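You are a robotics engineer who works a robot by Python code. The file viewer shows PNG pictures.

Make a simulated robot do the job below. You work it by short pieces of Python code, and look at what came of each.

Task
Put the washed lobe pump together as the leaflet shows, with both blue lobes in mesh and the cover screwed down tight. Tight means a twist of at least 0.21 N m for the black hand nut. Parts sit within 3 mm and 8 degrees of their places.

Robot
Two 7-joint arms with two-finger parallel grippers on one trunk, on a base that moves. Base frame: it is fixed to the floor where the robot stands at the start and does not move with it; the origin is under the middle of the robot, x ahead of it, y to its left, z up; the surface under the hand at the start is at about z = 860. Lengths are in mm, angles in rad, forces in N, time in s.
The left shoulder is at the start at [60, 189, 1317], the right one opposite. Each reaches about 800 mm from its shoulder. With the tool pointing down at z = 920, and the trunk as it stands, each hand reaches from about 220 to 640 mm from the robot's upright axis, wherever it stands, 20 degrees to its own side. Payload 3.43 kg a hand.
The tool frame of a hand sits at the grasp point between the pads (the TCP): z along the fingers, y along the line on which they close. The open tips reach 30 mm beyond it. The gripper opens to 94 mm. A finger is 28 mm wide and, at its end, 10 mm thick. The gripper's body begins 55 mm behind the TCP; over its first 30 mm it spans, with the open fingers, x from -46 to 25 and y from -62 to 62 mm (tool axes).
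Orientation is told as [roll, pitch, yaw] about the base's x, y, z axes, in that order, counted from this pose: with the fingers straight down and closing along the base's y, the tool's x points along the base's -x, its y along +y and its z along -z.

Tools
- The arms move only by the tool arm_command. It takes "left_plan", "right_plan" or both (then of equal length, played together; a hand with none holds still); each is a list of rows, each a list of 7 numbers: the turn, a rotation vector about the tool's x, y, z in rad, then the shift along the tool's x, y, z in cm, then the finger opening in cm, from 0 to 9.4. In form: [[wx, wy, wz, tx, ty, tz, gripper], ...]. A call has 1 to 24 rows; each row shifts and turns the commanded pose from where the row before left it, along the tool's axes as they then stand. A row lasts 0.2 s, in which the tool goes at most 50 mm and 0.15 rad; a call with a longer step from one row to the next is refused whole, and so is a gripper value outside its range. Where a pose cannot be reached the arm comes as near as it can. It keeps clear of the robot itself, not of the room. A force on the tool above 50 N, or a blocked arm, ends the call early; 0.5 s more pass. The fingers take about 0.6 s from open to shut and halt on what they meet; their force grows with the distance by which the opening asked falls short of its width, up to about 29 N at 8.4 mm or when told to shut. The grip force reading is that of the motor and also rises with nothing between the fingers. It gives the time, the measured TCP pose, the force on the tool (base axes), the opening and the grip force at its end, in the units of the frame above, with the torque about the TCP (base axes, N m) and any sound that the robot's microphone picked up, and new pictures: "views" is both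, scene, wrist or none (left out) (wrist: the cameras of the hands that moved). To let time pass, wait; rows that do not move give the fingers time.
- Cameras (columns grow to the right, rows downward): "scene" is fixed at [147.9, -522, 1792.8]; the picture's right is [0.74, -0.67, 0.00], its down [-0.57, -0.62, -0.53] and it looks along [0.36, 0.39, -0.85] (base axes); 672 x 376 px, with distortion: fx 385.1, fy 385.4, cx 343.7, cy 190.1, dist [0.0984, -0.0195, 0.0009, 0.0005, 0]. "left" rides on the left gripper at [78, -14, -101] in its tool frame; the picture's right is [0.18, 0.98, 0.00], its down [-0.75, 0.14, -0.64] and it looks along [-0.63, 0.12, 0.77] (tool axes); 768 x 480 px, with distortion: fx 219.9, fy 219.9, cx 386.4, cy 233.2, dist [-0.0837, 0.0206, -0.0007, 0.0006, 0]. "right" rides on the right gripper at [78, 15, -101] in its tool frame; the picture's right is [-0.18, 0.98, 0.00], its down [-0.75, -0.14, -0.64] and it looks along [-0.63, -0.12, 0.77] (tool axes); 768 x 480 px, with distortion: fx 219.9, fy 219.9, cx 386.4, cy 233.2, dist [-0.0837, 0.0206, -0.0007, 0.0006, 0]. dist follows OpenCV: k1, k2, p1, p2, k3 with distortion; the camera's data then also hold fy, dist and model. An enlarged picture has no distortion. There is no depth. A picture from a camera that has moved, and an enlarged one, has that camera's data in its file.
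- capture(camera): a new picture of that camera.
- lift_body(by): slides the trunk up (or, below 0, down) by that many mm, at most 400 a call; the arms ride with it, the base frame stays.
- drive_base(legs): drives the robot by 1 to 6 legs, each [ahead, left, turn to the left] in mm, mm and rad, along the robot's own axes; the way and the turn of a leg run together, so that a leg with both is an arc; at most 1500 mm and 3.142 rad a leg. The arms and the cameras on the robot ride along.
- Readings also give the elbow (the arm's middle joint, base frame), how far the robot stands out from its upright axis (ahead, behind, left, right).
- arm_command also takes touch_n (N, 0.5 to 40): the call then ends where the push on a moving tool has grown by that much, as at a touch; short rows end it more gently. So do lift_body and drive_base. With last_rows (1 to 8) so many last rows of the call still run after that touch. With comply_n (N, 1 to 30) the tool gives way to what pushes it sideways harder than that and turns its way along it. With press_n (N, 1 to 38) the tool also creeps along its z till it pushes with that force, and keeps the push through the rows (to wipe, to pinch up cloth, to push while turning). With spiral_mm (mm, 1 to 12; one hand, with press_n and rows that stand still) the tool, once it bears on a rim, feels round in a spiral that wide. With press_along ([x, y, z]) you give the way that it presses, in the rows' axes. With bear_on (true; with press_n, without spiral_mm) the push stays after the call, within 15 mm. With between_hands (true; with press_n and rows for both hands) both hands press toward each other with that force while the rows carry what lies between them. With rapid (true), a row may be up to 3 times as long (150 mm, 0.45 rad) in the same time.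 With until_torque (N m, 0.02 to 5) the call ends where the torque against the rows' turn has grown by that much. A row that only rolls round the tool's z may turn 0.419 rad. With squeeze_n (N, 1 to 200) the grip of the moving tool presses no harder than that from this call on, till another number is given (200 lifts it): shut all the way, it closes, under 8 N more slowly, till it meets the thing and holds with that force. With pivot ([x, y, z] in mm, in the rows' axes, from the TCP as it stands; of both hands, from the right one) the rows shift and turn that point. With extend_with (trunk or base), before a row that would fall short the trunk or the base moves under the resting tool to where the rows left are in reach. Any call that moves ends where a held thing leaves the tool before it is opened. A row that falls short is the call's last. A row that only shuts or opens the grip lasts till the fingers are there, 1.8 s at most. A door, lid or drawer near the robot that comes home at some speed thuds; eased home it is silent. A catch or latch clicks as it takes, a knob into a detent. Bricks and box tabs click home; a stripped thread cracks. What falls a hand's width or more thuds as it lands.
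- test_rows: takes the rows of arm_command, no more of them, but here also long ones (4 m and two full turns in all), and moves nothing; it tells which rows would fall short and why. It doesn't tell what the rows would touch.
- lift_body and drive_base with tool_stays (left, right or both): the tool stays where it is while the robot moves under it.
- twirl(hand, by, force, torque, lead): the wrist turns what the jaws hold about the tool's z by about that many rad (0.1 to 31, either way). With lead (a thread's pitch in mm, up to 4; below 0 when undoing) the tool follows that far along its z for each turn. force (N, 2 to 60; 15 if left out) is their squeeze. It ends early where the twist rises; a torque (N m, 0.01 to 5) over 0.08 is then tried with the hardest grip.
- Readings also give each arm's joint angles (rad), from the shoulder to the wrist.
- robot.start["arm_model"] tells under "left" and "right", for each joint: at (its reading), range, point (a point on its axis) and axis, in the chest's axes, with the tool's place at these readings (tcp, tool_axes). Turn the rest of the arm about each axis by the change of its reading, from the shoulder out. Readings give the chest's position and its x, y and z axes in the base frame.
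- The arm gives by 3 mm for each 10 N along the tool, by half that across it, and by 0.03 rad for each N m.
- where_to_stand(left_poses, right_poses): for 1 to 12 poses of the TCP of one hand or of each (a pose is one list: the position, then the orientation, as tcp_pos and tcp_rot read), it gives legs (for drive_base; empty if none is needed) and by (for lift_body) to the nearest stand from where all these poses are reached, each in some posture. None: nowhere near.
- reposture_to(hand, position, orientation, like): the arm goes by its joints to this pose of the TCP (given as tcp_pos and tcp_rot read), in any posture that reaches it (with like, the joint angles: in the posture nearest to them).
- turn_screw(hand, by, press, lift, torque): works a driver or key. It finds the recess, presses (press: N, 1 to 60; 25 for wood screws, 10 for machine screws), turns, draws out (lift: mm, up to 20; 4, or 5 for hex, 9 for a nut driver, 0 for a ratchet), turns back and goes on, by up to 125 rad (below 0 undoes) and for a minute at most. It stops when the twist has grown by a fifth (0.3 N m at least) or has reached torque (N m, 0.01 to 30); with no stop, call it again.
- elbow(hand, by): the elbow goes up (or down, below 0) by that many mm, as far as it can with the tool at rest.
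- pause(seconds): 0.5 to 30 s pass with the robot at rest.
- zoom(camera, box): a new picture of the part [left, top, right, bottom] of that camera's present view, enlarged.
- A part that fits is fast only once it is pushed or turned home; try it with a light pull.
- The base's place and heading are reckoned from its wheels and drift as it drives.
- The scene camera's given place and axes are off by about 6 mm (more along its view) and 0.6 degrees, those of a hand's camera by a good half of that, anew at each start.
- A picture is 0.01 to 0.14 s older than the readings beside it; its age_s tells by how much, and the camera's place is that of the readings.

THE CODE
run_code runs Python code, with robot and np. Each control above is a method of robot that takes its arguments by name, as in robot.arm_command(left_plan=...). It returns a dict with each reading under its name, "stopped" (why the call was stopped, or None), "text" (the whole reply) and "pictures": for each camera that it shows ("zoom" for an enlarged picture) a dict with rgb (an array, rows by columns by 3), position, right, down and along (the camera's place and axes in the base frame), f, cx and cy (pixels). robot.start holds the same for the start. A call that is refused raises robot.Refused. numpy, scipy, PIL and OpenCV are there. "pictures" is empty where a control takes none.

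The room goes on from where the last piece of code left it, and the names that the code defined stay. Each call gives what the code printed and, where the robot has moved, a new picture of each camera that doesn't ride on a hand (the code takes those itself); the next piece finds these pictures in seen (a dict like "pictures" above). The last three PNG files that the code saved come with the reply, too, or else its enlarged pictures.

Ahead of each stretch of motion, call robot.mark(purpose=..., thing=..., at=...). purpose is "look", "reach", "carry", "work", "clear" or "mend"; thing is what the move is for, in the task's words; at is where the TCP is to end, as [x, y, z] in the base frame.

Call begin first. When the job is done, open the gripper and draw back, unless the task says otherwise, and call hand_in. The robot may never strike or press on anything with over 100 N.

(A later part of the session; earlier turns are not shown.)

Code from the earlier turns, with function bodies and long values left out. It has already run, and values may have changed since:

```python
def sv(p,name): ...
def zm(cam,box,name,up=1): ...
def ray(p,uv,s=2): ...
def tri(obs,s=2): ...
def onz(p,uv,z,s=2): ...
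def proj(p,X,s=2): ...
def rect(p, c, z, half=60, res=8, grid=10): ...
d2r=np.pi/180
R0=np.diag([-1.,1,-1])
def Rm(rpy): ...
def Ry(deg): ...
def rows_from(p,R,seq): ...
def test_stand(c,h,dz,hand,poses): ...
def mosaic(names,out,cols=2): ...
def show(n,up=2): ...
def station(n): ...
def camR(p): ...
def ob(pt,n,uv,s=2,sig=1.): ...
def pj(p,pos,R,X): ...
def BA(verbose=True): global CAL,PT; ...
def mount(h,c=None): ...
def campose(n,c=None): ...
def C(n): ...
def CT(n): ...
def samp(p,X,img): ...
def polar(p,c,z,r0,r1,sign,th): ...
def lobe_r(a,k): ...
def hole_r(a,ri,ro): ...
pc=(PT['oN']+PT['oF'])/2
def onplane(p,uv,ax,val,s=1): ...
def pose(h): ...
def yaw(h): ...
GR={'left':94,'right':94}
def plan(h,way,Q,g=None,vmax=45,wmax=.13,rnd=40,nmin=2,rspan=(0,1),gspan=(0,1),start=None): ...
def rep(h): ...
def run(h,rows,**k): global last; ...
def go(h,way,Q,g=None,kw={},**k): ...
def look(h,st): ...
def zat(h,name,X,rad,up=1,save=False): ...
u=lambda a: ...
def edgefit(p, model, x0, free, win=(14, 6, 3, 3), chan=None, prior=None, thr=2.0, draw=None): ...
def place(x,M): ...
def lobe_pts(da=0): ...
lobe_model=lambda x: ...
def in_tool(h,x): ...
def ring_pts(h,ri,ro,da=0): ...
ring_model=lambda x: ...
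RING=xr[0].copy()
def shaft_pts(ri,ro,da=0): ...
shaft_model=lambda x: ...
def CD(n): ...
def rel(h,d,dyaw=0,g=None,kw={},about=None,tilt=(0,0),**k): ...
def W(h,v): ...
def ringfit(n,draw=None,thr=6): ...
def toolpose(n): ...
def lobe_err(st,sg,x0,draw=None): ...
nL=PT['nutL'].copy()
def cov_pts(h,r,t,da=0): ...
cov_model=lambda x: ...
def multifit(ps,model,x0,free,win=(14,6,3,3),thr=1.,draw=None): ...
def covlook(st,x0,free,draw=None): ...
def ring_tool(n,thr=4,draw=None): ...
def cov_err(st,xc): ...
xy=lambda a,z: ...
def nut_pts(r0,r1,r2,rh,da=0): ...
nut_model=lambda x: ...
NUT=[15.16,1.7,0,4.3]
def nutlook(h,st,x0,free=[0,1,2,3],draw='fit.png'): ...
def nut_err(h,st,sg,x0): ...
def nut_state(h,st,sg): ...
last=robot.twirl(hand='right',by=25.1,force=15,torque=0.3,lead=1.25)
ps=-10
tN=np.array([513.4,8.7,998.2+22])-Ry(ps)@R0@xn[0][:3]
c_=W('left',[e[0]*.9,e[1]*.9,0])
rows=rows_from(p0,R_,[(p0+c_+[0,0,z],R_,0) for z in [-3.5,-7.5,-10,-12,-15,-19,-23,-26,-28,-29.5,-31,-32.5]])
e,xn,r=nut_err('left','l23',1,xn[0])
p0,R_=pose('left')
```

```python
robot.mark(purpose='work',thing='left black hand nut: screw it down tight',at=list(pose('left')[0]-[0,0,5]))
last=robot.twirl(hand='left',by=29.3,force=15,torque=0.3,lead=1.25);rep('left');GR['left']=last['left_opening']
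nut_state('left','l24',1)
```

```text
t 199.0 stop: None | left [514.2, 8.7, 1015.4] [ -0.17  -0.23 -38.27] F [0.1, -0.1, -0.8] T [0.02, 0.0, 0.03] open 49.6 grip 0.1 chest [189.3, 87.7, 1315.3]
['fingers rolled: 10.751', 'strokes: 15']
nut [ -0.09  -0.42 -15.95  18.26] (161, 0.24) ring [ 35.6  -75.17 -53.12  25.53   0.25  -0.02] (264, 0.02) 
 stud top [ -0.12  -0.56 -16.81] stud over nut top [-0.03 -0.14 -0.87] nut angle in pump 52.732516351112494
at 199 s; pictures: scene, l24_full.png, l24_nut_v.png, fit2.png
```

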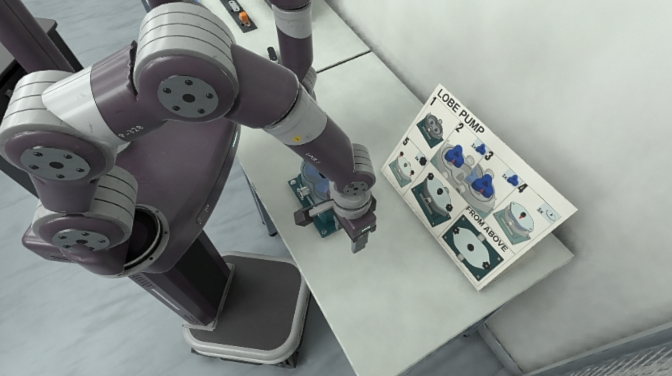

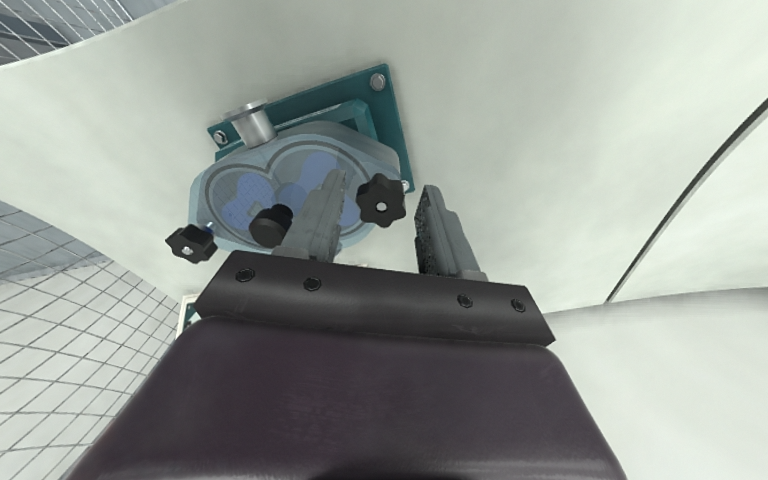

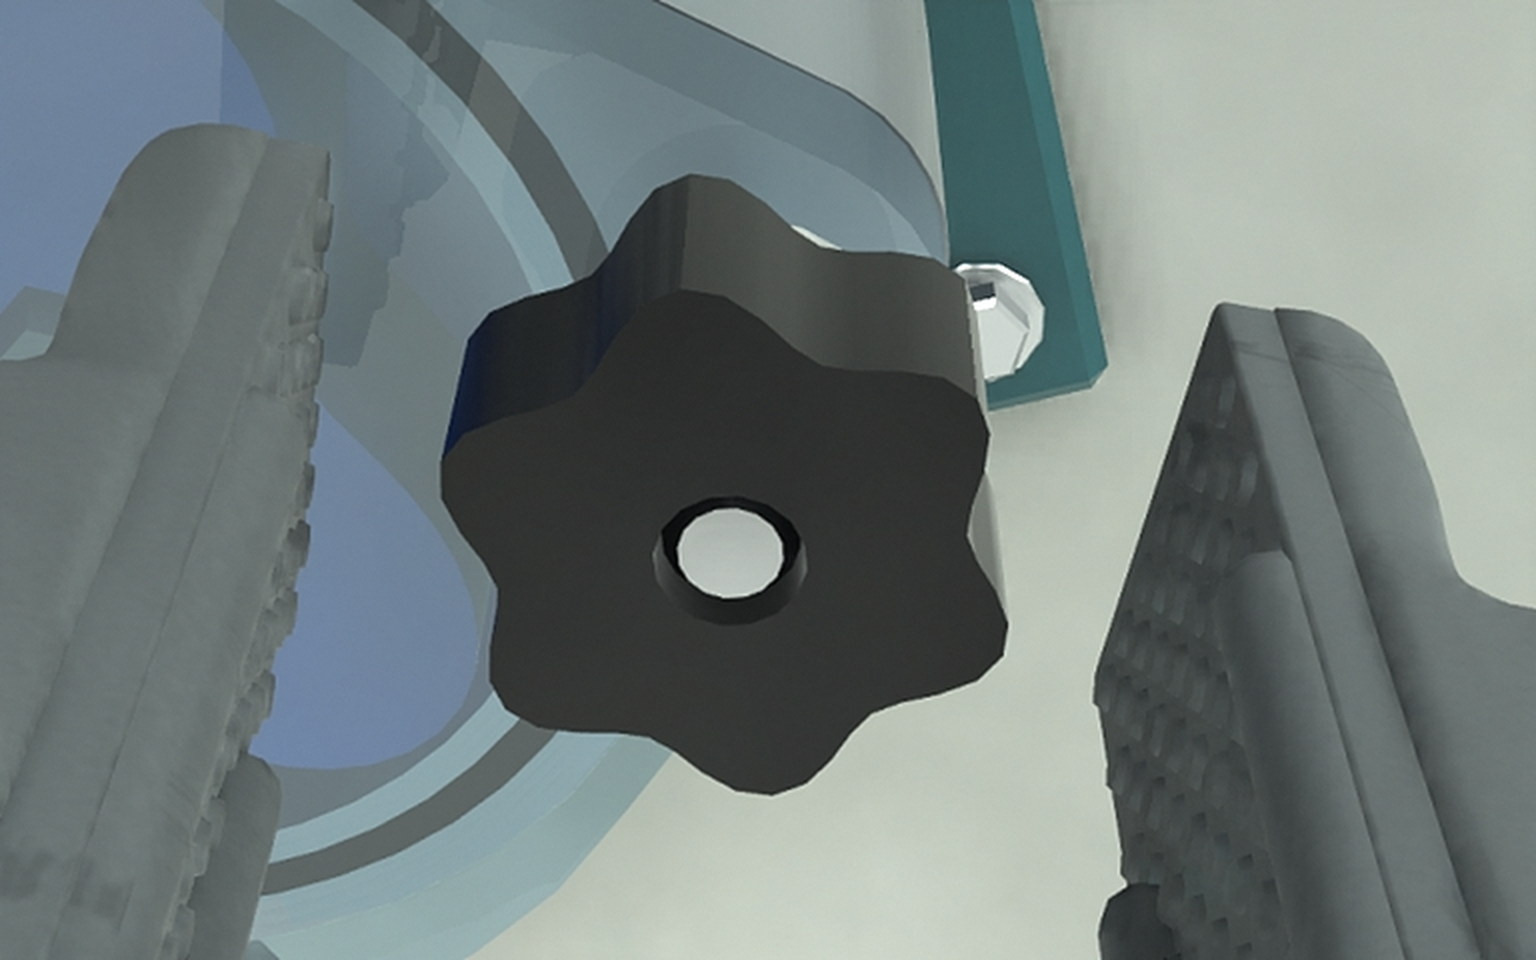

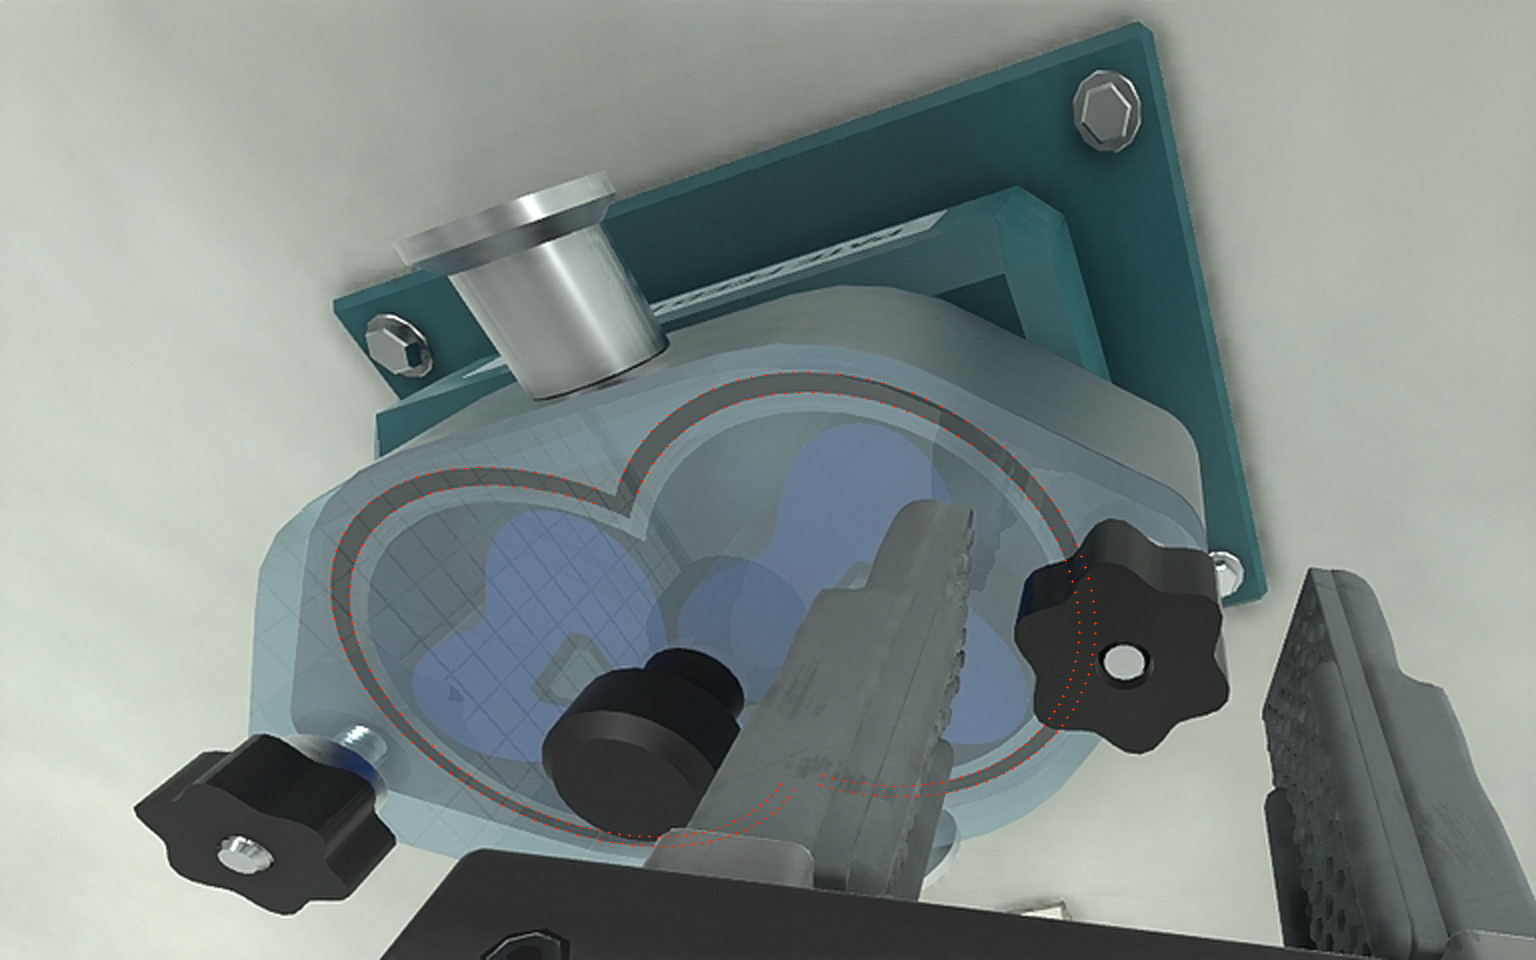

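```python
last=robot.lift_body(by=70,tool_stays='left');rep('left');print(last['left_joint angles'])
nut_state('left','l25',1)
p0,R_=pose('left')
print(robot.test_rows(left_plan=rows_from(p0,R_,[(p0,Ry(a),50) for a in(-50,-70,-90,-110,-130,-150,-170)]))['text'])
```

```text
t 202.1 stop: None | left [514.5, 8.6, 1014.7] [ -0.29  -0.23 -38.27] F [0.4, -1.4, 0.6] T [-0.02, 0.01, 0.0] open 49.6 grip 0.2 chest [188.1, 88.2, 1361.1]
['right hand out of reach, approached as far as the arm can: row 1']
[0.091, 0.082, 1.456, 1.614, -0.288, -0.014, 0.433]
nut [ -0.55  -0.13 -15.32  18.23] (162, 0.24) ring [ 35.11 -74.87 -52.59  25.5    0.25  -0.  ] (255, 0.02) 
 stud top [ -0.55  -0.25 -16.26] stud over nut top [ 0.   -0.12 -0.94] nut angle in pump 52.72784767483074
every row is in reach
at 202 s; pictures: scene, l25_full.png, l25_nut_v.png, fit2.png
```

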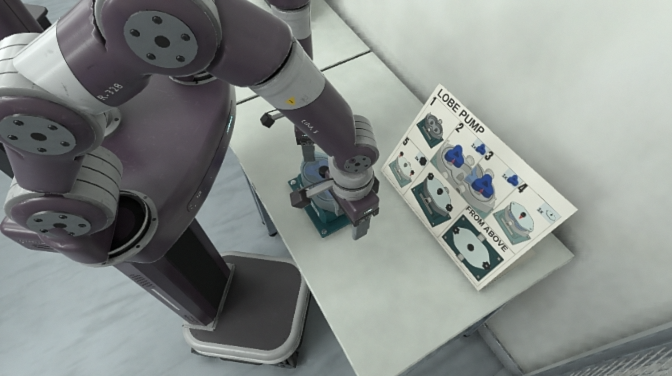

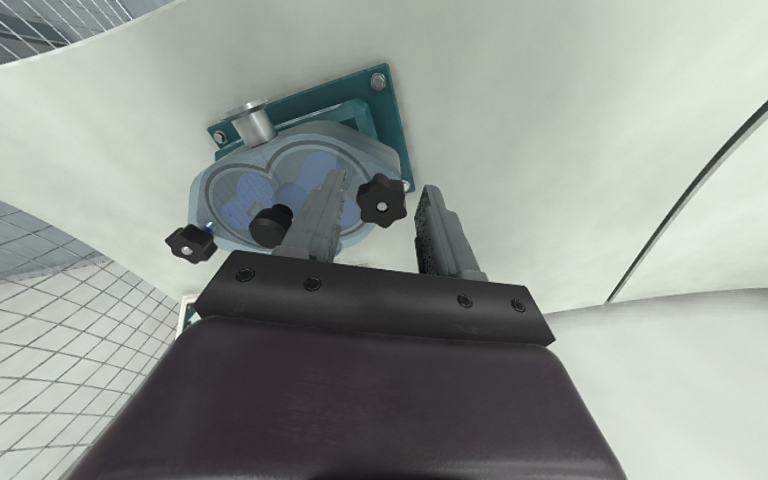

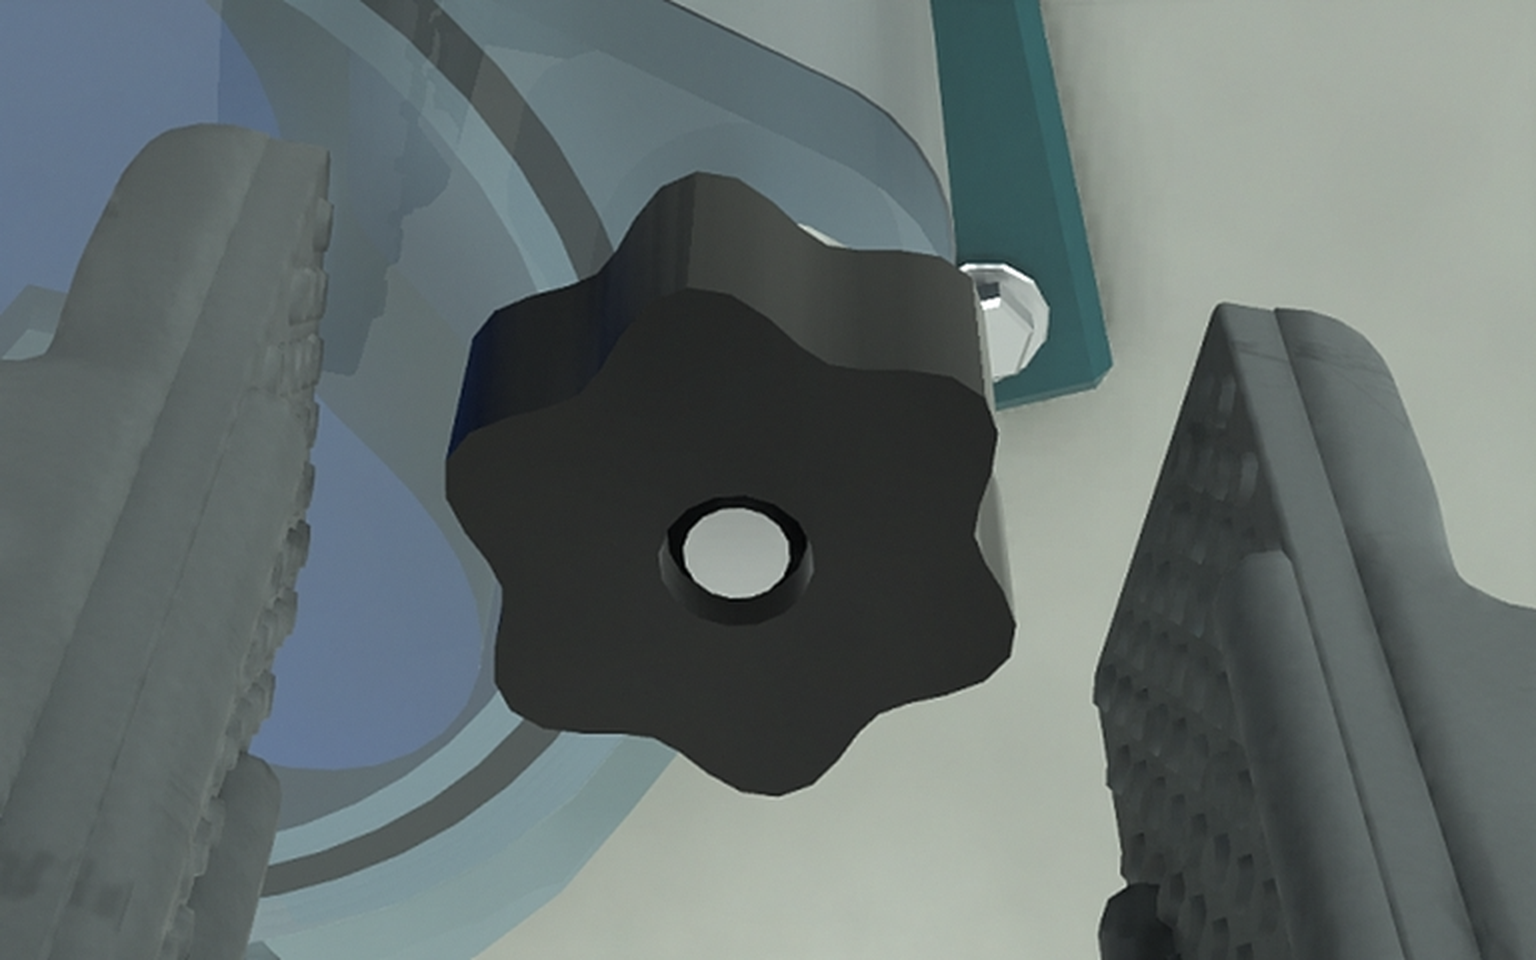

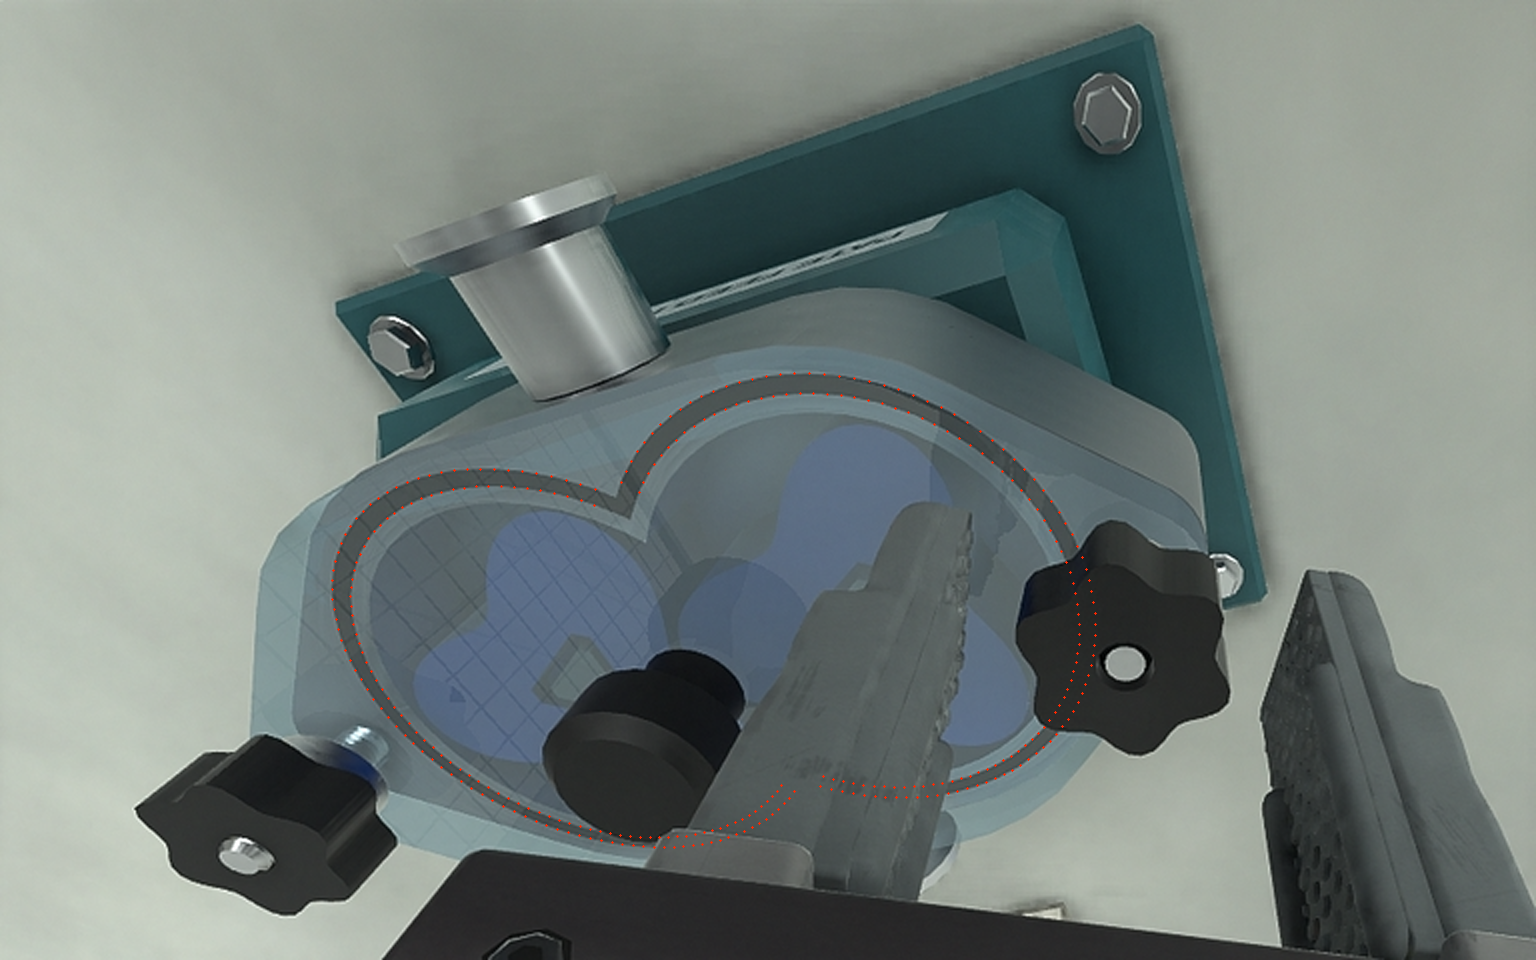

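```python
rep('right');print(last['right_joint angles'],last['right_elbow'])
if np.linalg.norm(last['right_wrist_force'])<3:
    last=robot.twirl(hand='left',by=18.85,force=15,torque=0.3,lead=1.25);rep('left');GR['left']=last['left_opening']
    nut_state('left','l26',1)
```

```text
t 202.1 stop: None | right [386.8, -280.9, 1170.9] [  0.06  -0.11 -11.34] F [0.1, 0.1, -0.6] T [0.0, 0.05, -0.02] open 49.7 grip 0.0 chest [188.1, 88.2, 1361.1]
['right hand out of reach, approached as far as the arm can: row 1']
[-0.314, 0.414, 0.398, 1.794, 0.002, 0.531, -0.389] [245.7, -184.9, 1590.9]
t 234.6 stop: the twist at the wrist rose to the torque asked for | left [515.9, 9.0, 1011.1] [ 0.11  0.4  73.68] F [0.7, 0.3, 0.6] T [0.0, -0.03, 0.01] open 48.5 grip 0.1 chest [188.1, 88.1, 1361.2]
['fingers rolled: 14.207', 'strokes: 6', 'stopped: the twist at the wrist rose to the torque asked for']
nut [ -1.84   0.51 -15.44  20.44] (158, 0.28) ring [-83.97  -4.66 -50.47 -86.51  -0.41  -0.47] (200, 0.01) 
 stud top [ -1.57   0.65 -13.83] stud over nut top [0.27 0.14 1.62] nut angle in pump 46.950939390837135
at 235 s; pictures: scene, l26_full.png, l26_nut_v.png, fit2.png
```

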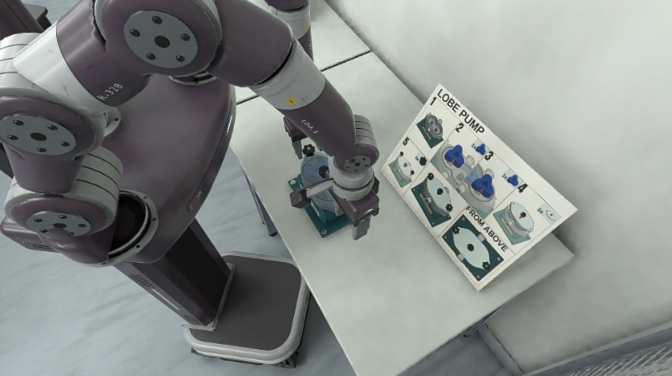

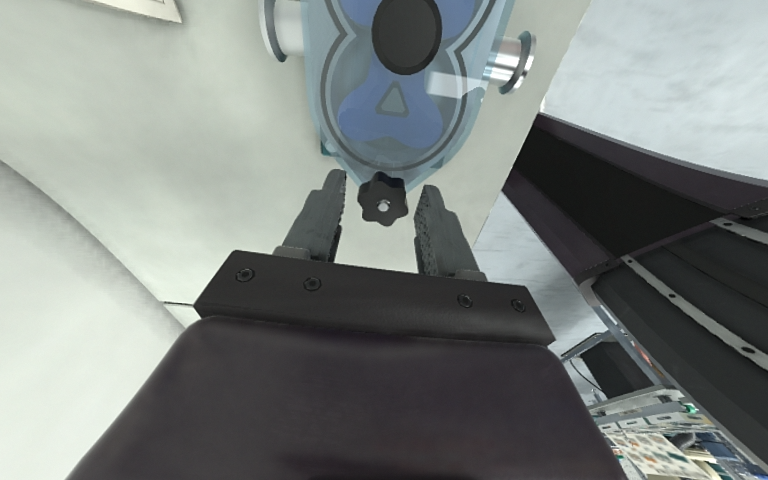

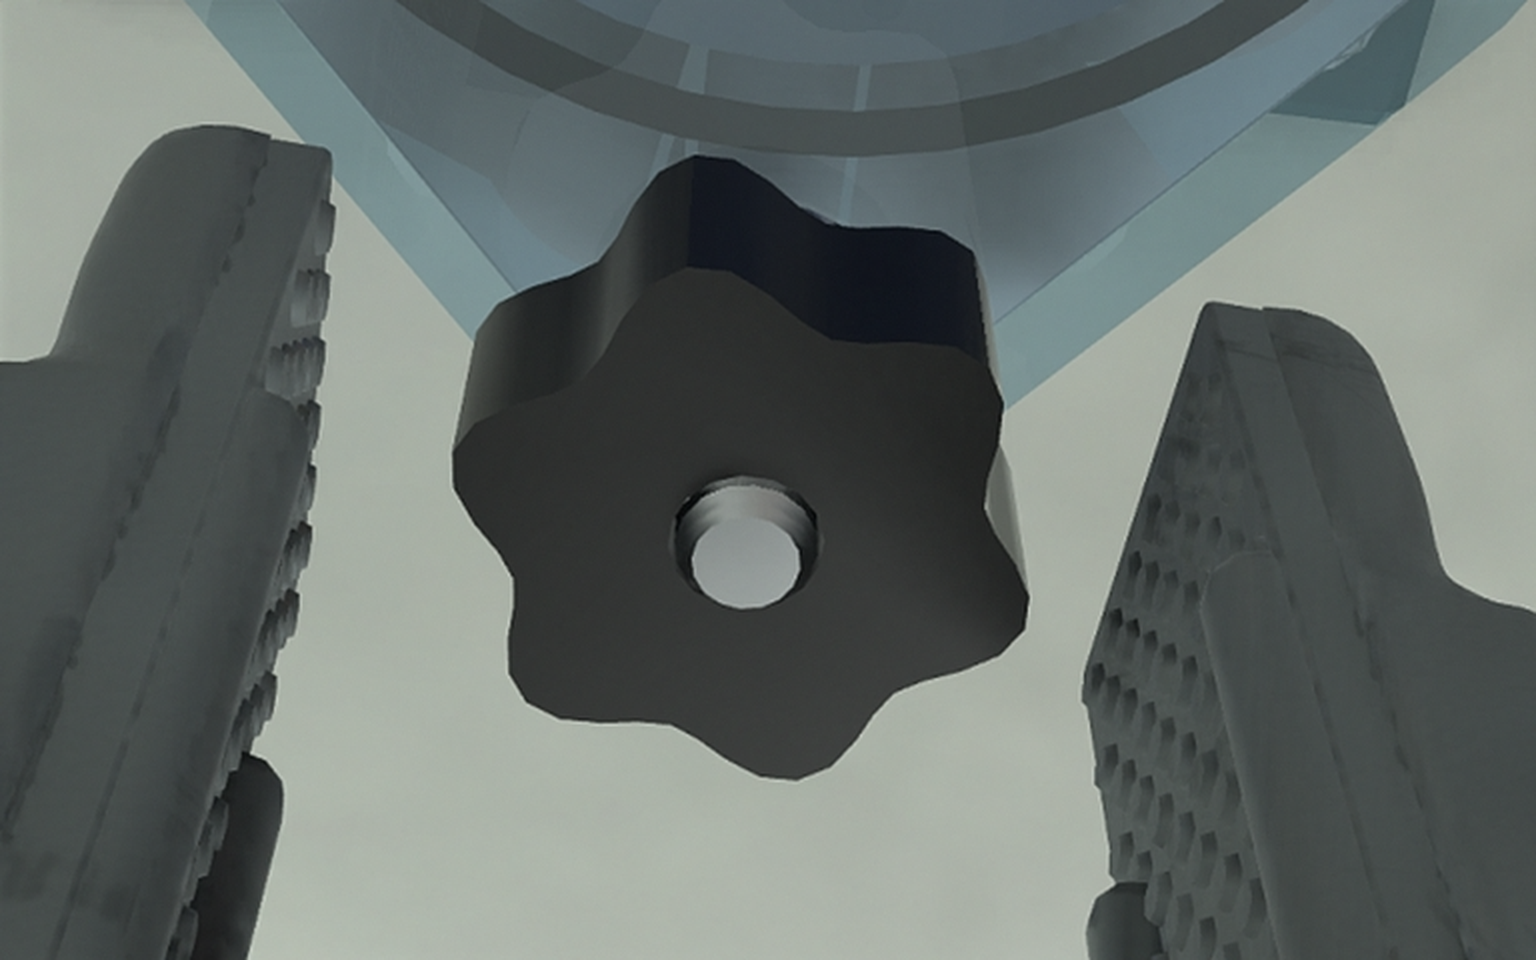

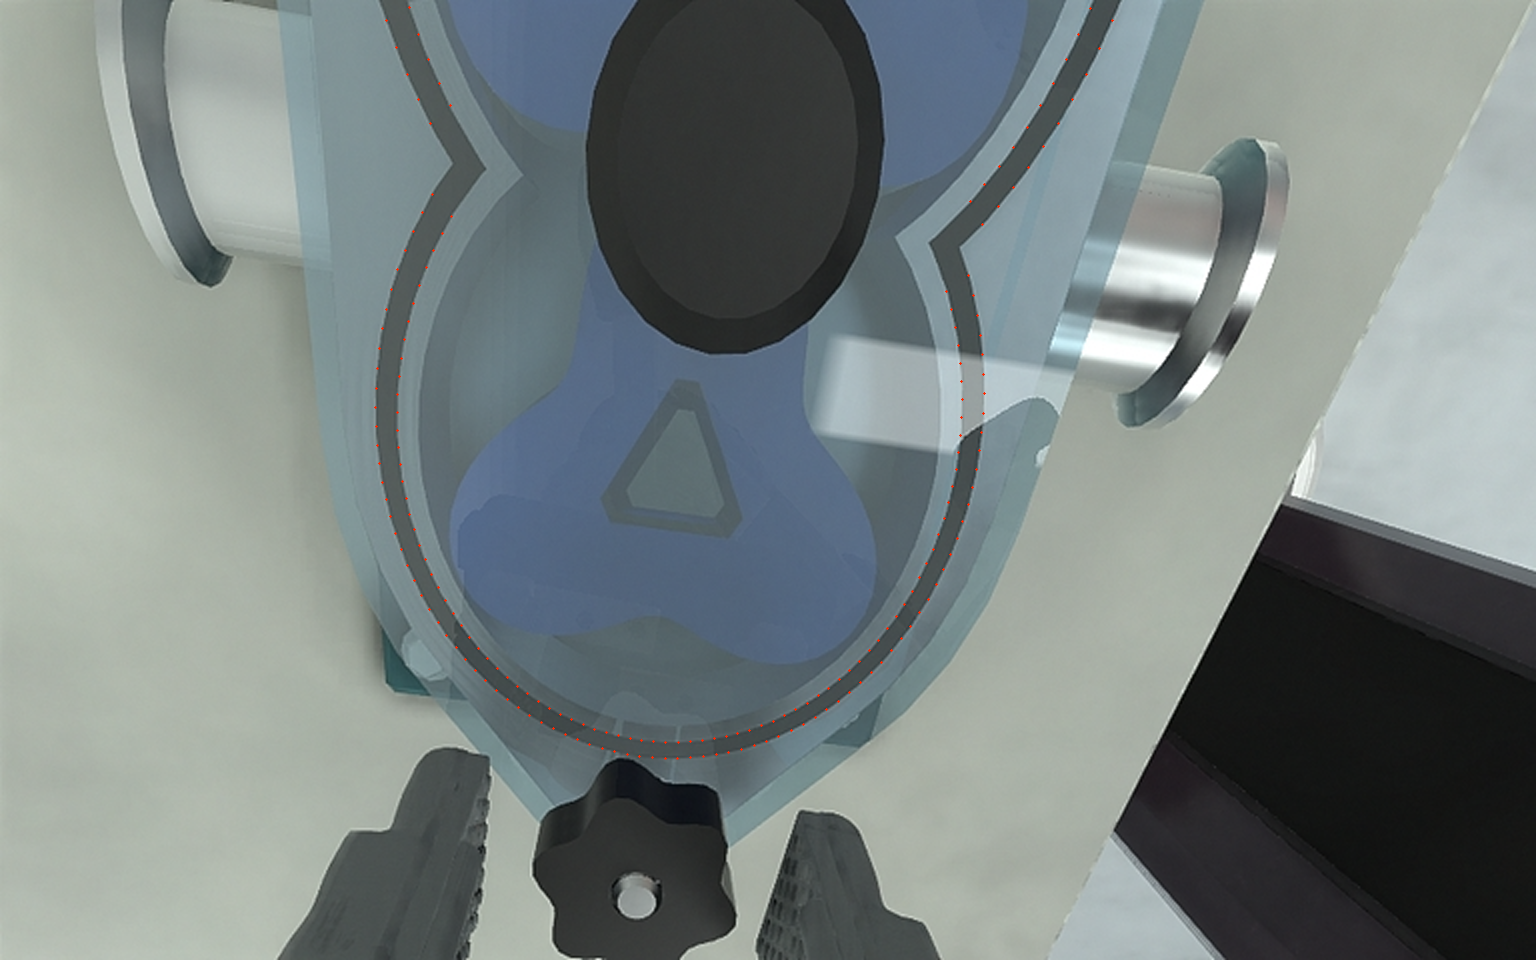

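```python
def circ(r,da=0):
    a=np.arange(0,360,6)*d2r+da;return np.c_[r*np.cos(a),r*np.sin(a),0*a]
circ_model=lambda x:(place(x,circ(x[6])),place(x,circ(x[6],.002)))
for st,x0,uv in[('r12',[.5,.1,-15.2,0],(762,560)),('r13',[-1.1,-.3,-15.4,.4],(749,558)),('r14',[-1.25,.42,-16.65,16.7],(750,575)),('l23',[-.5,-.16,-14.7,0],(737,546)),('l25',[-.55,-.13,-15.3,18.2],(737,553)),('l26',[-1.84,.51,-15.44,20.4],(745,563))]:
    p=CD(st+'_nut');a=edgefit(p,nut_model,[*x0,0,0,*NUT],[0,1,2,3,4,5],win=(4,3,3),thr=1)[0]
    c=edgefit(p,circ_model,[*onz(p,uv,a[2]),0,0,0,2.95],[0,1,6],win=(4,3,2),thr=3)[0]
    o=p['position'];d=c[:3]-o;ax=place(a,np.array([[0,0,1.]]))[0]-a[:3]
    s=np.linalg.lstsq(np.c_[ax,-d],o-a[:3],rcond=None)[0]
    print(st,a[:6],'stud proud by',round(s[0],2),'side miss',np.linalg.norm(a[:3]+s[0]*ax-o-s[1]*d).round(2),'r',c[6].round(2))
look('right','r15');zat('right','r15_pump',pc+[0,0,20],110,2,True);
```

```text
r12 [  0.53   0.12 -15.17   0.05  -0.26  -0.25] stud proud by -2.91 side miss 0.01 r 2.91
r13 [ -0.94  -0.36 -15.67   0.42  -0.05  -0.37] stud proud by -1.73 side miss 0.0 r 2.97
r14 [ -1.35   0.44 -16.5   16.61  -0.13   0.27] stud proud by 2.08 side miss 0.01 r 3.04
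l23 [ -0.5   -0.16 -14.67   0.06   0.26   0.27] stud proud by -2.93 side miss 0.01 r 2.9
l25 [ -0.6   -0.14 -15.25  18.33   0.31   0.12] stud proud by -0.85 side miss 0.01 r 2.97
l26 [ -1.63   0.54 -15.79  20.35  -0.26  -0.66] stud proud by 2.07 side miss 0.0 r 3.05
at 235 s; pictures: r15_full.png, r15_pump_v.png
```

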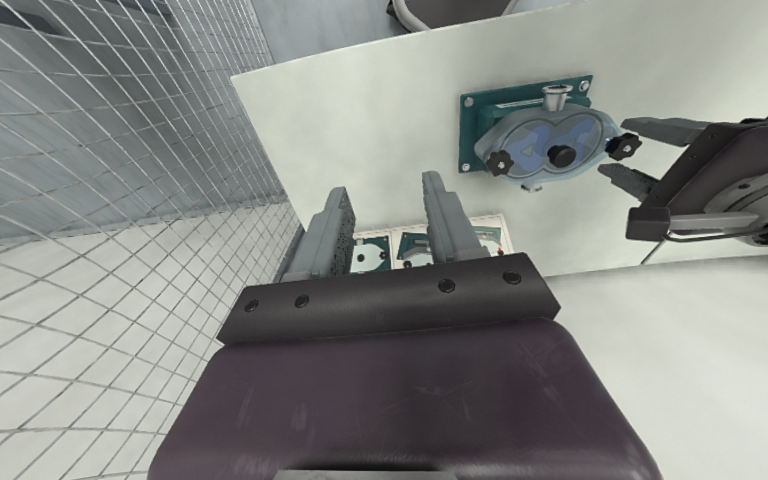

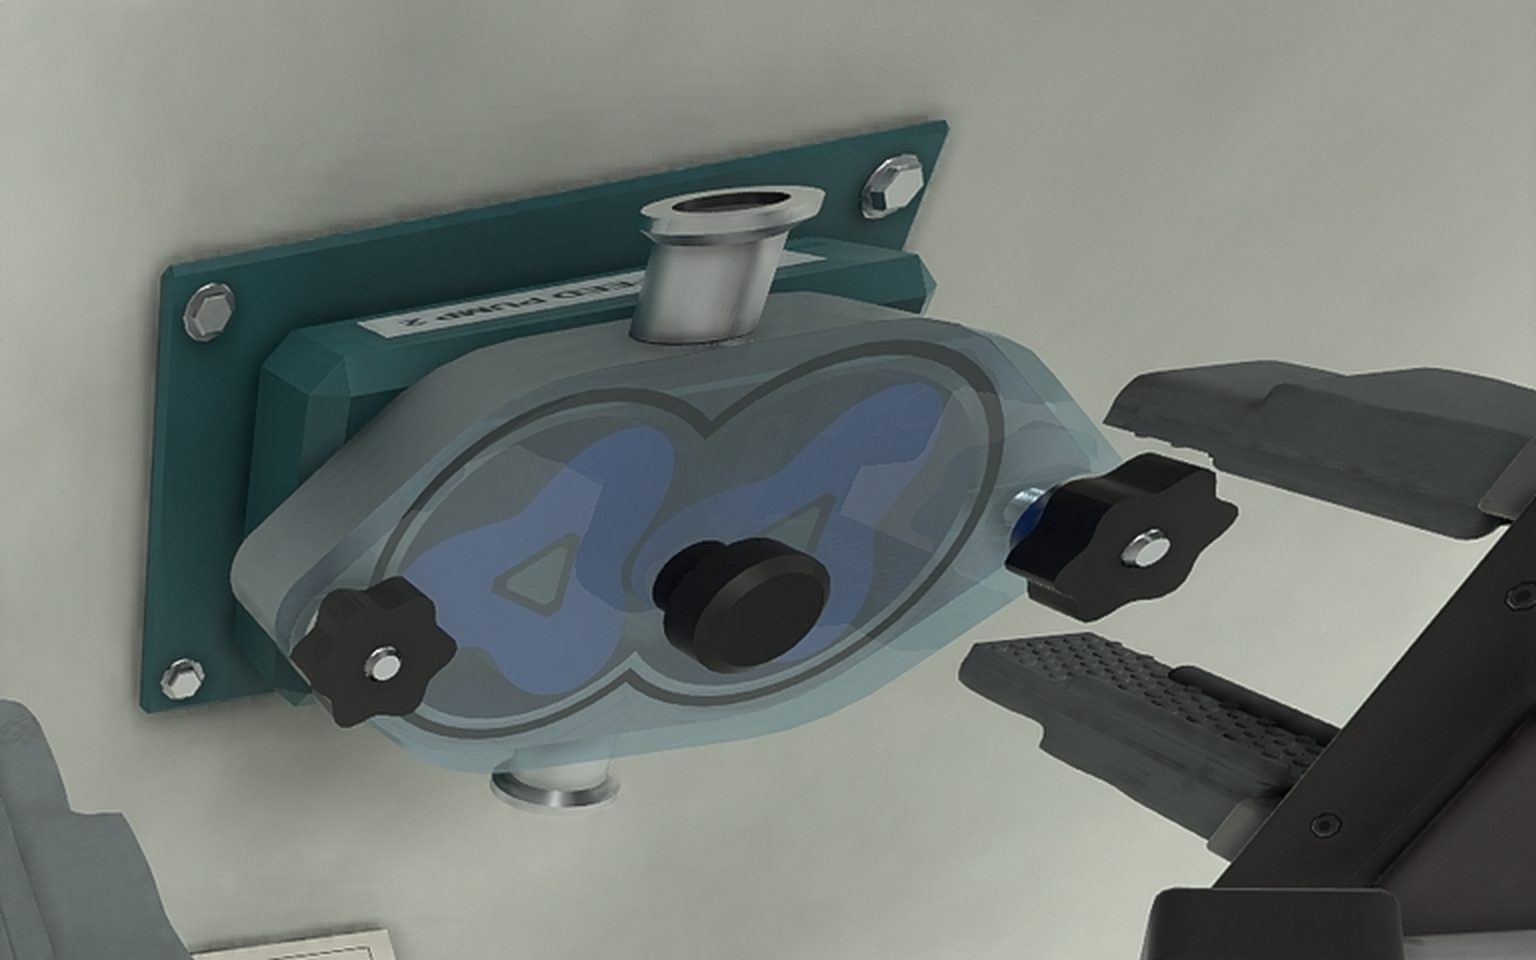

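```python
p0,R_=pose('left')
robot.mark(purpose='clear',thing='left black hand nut',at=[590,90,1130])
go('left',[p0+[0,0,65],[590,90,1130]],R_,None,rnd=35,vmax=42)
look('right','r16');zat('right','r16_pump',pc+[0,0,20],110,2,True)
a=ringfit('r16_pump',None,3);print(a)
for sg in(1,-1):
    c=place(a[0],np.array([[0,sg*RING[6],-.6]]))[0]
    b=edgefit(C('r16_pump'),lobe_model,[*c,17.3,0,0],[0,1,3],win=(4,3,2),thr=1.5);print('lobe',b[0][:3]-c,b[0][3]-a[0][3]-30,b[1:])
    c=place(a[0],np.array([[0,sg*82.85,34.]]))[0]
    b=edgefit(C('r16_pump'),nut_model,[*c,a[0][3]+(47 if sg>0 else 34),0,0,*NUT],[0,1,3],win=(4,3,2),thr=1.5);print('nut',b[0][:3]-c,b[0][3]-a[0][3],b[1:])
zm('scene',[180,40,620,376],'s_end',2);
```

```text
t 236.6 stop: None | left [588.9, 89.5, 1130.4] [ 0.11  0.52 73.68] F [-0.4, 0.6, -0.4] T [0.03, 0.02, -0.03] open 48.5 grip 0.0 chest [188.3, 88.4, 1361.1]
["left joints allow a turn about the tool's z of: [1.047, -6.283]"]
(array([496.  , -72.3 , 960.58, -12.74,   0.  ,   0.  ,  29.96,  41.44,  44.46]), 310, 0.0)
lobe [0.22 0.02 0.  ] -0.14483538958689834 (196, 0.02)
nut [-0.23 -0.11  0.  ] 46.76696359032945 (151, 0.04)
lobe [-0.27 -0.1   0.  ] -0.3214300879520309 (241, 0.01)
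nut [-0.06  0.15  0.  ] 33.982845878770064 (147, 0.2)
s_end 1.15 times; it has an f, cx and cy of its own (378, 672, 3) 441.9 289.6 169.4
at 237 s; pictures: scene, r16_full.png, r16_pump_v.png, s_end.png
```

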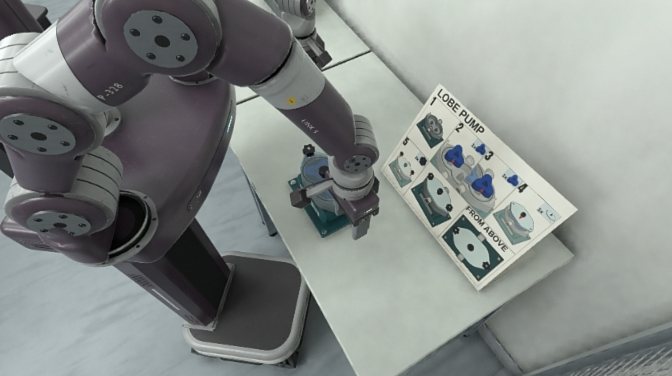

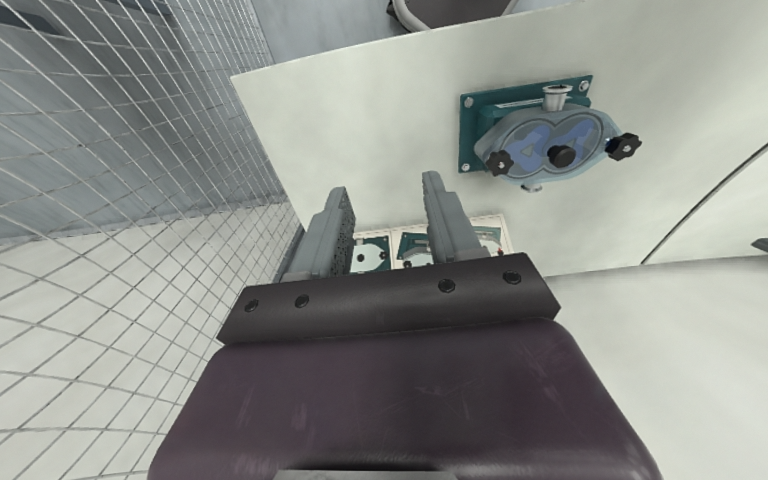

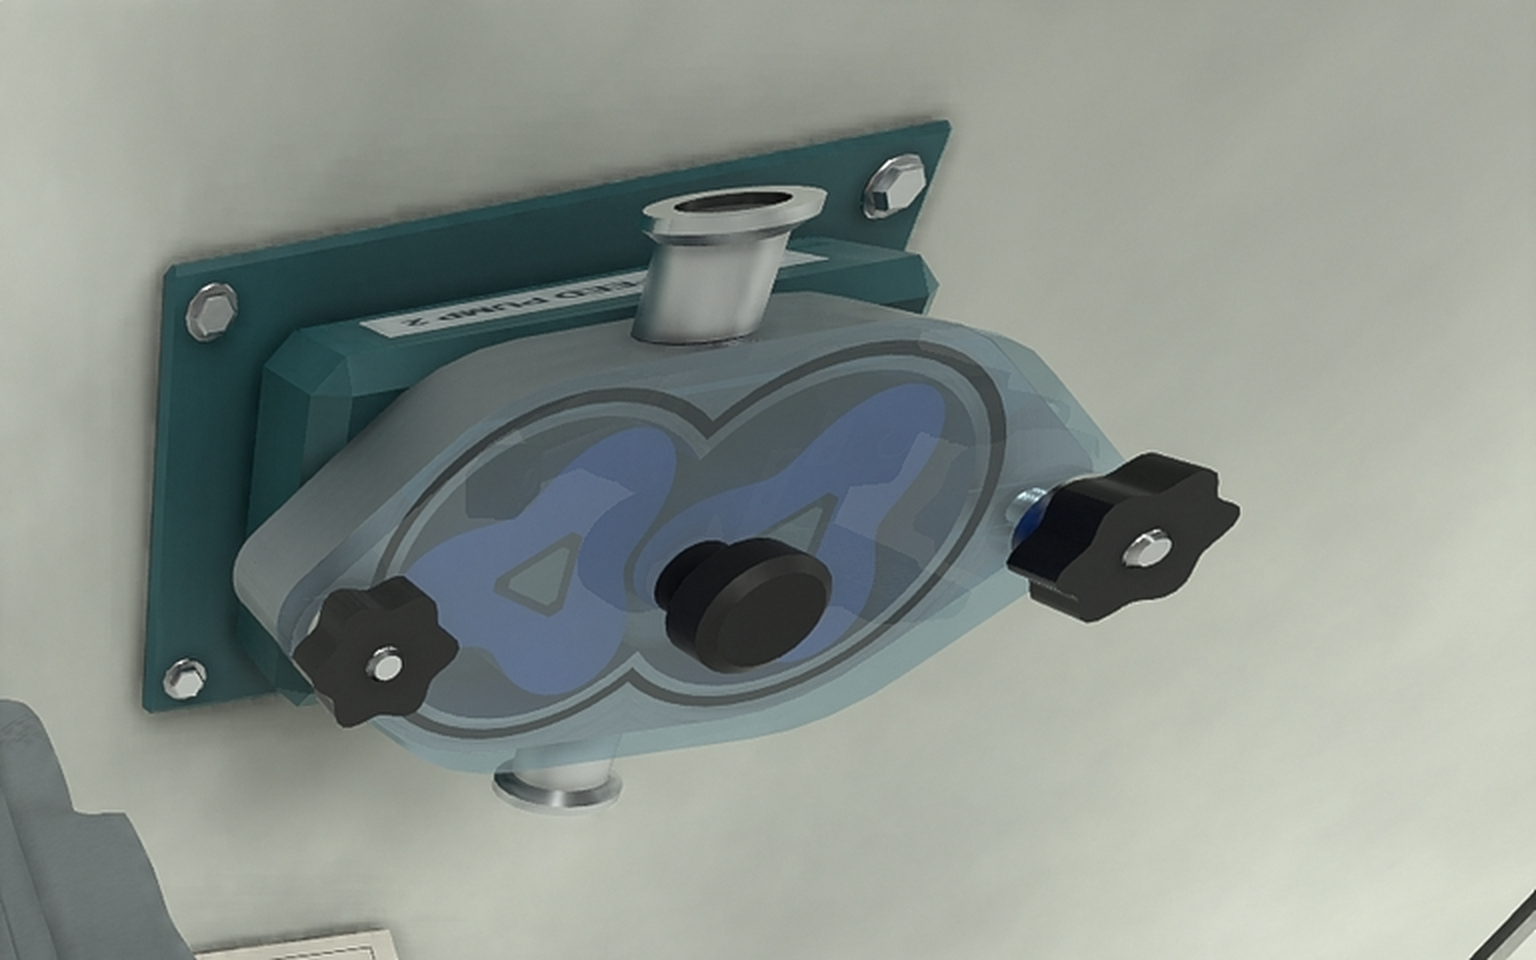

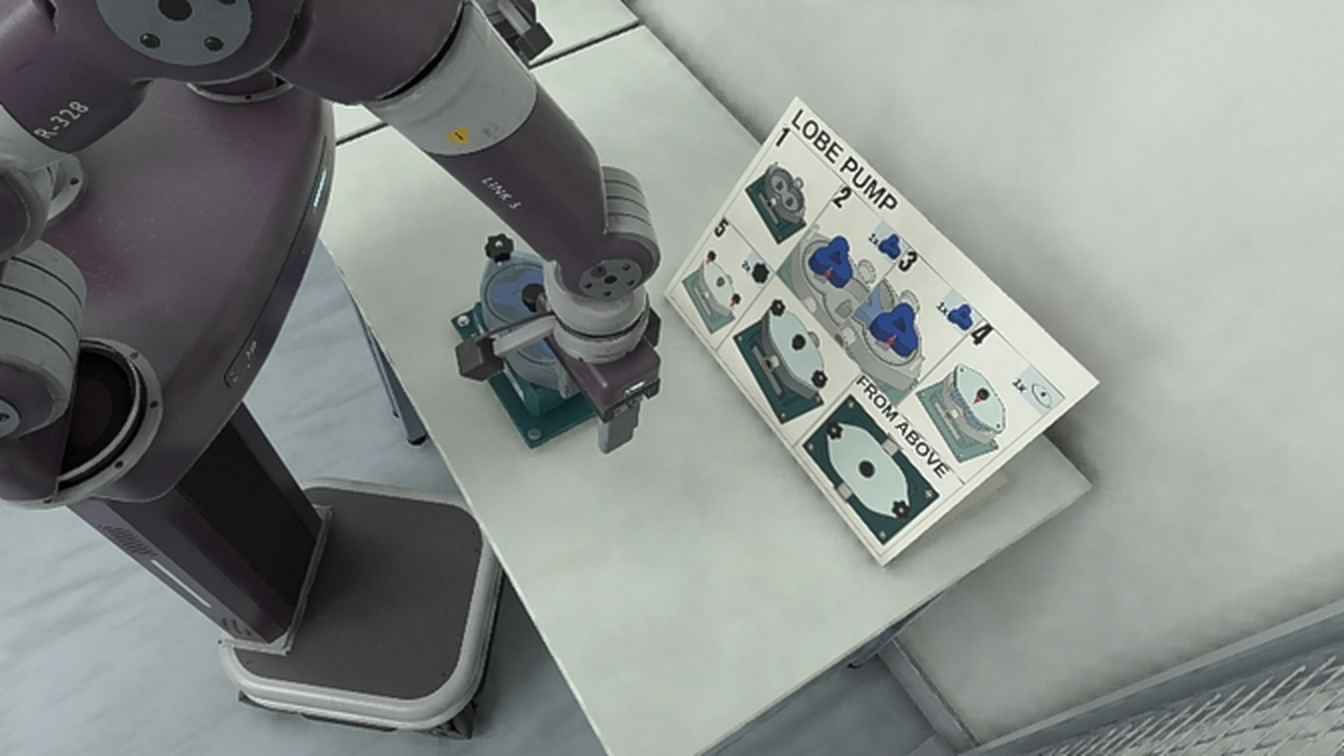

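Request:
hand_in()

```text
Handed in.
```

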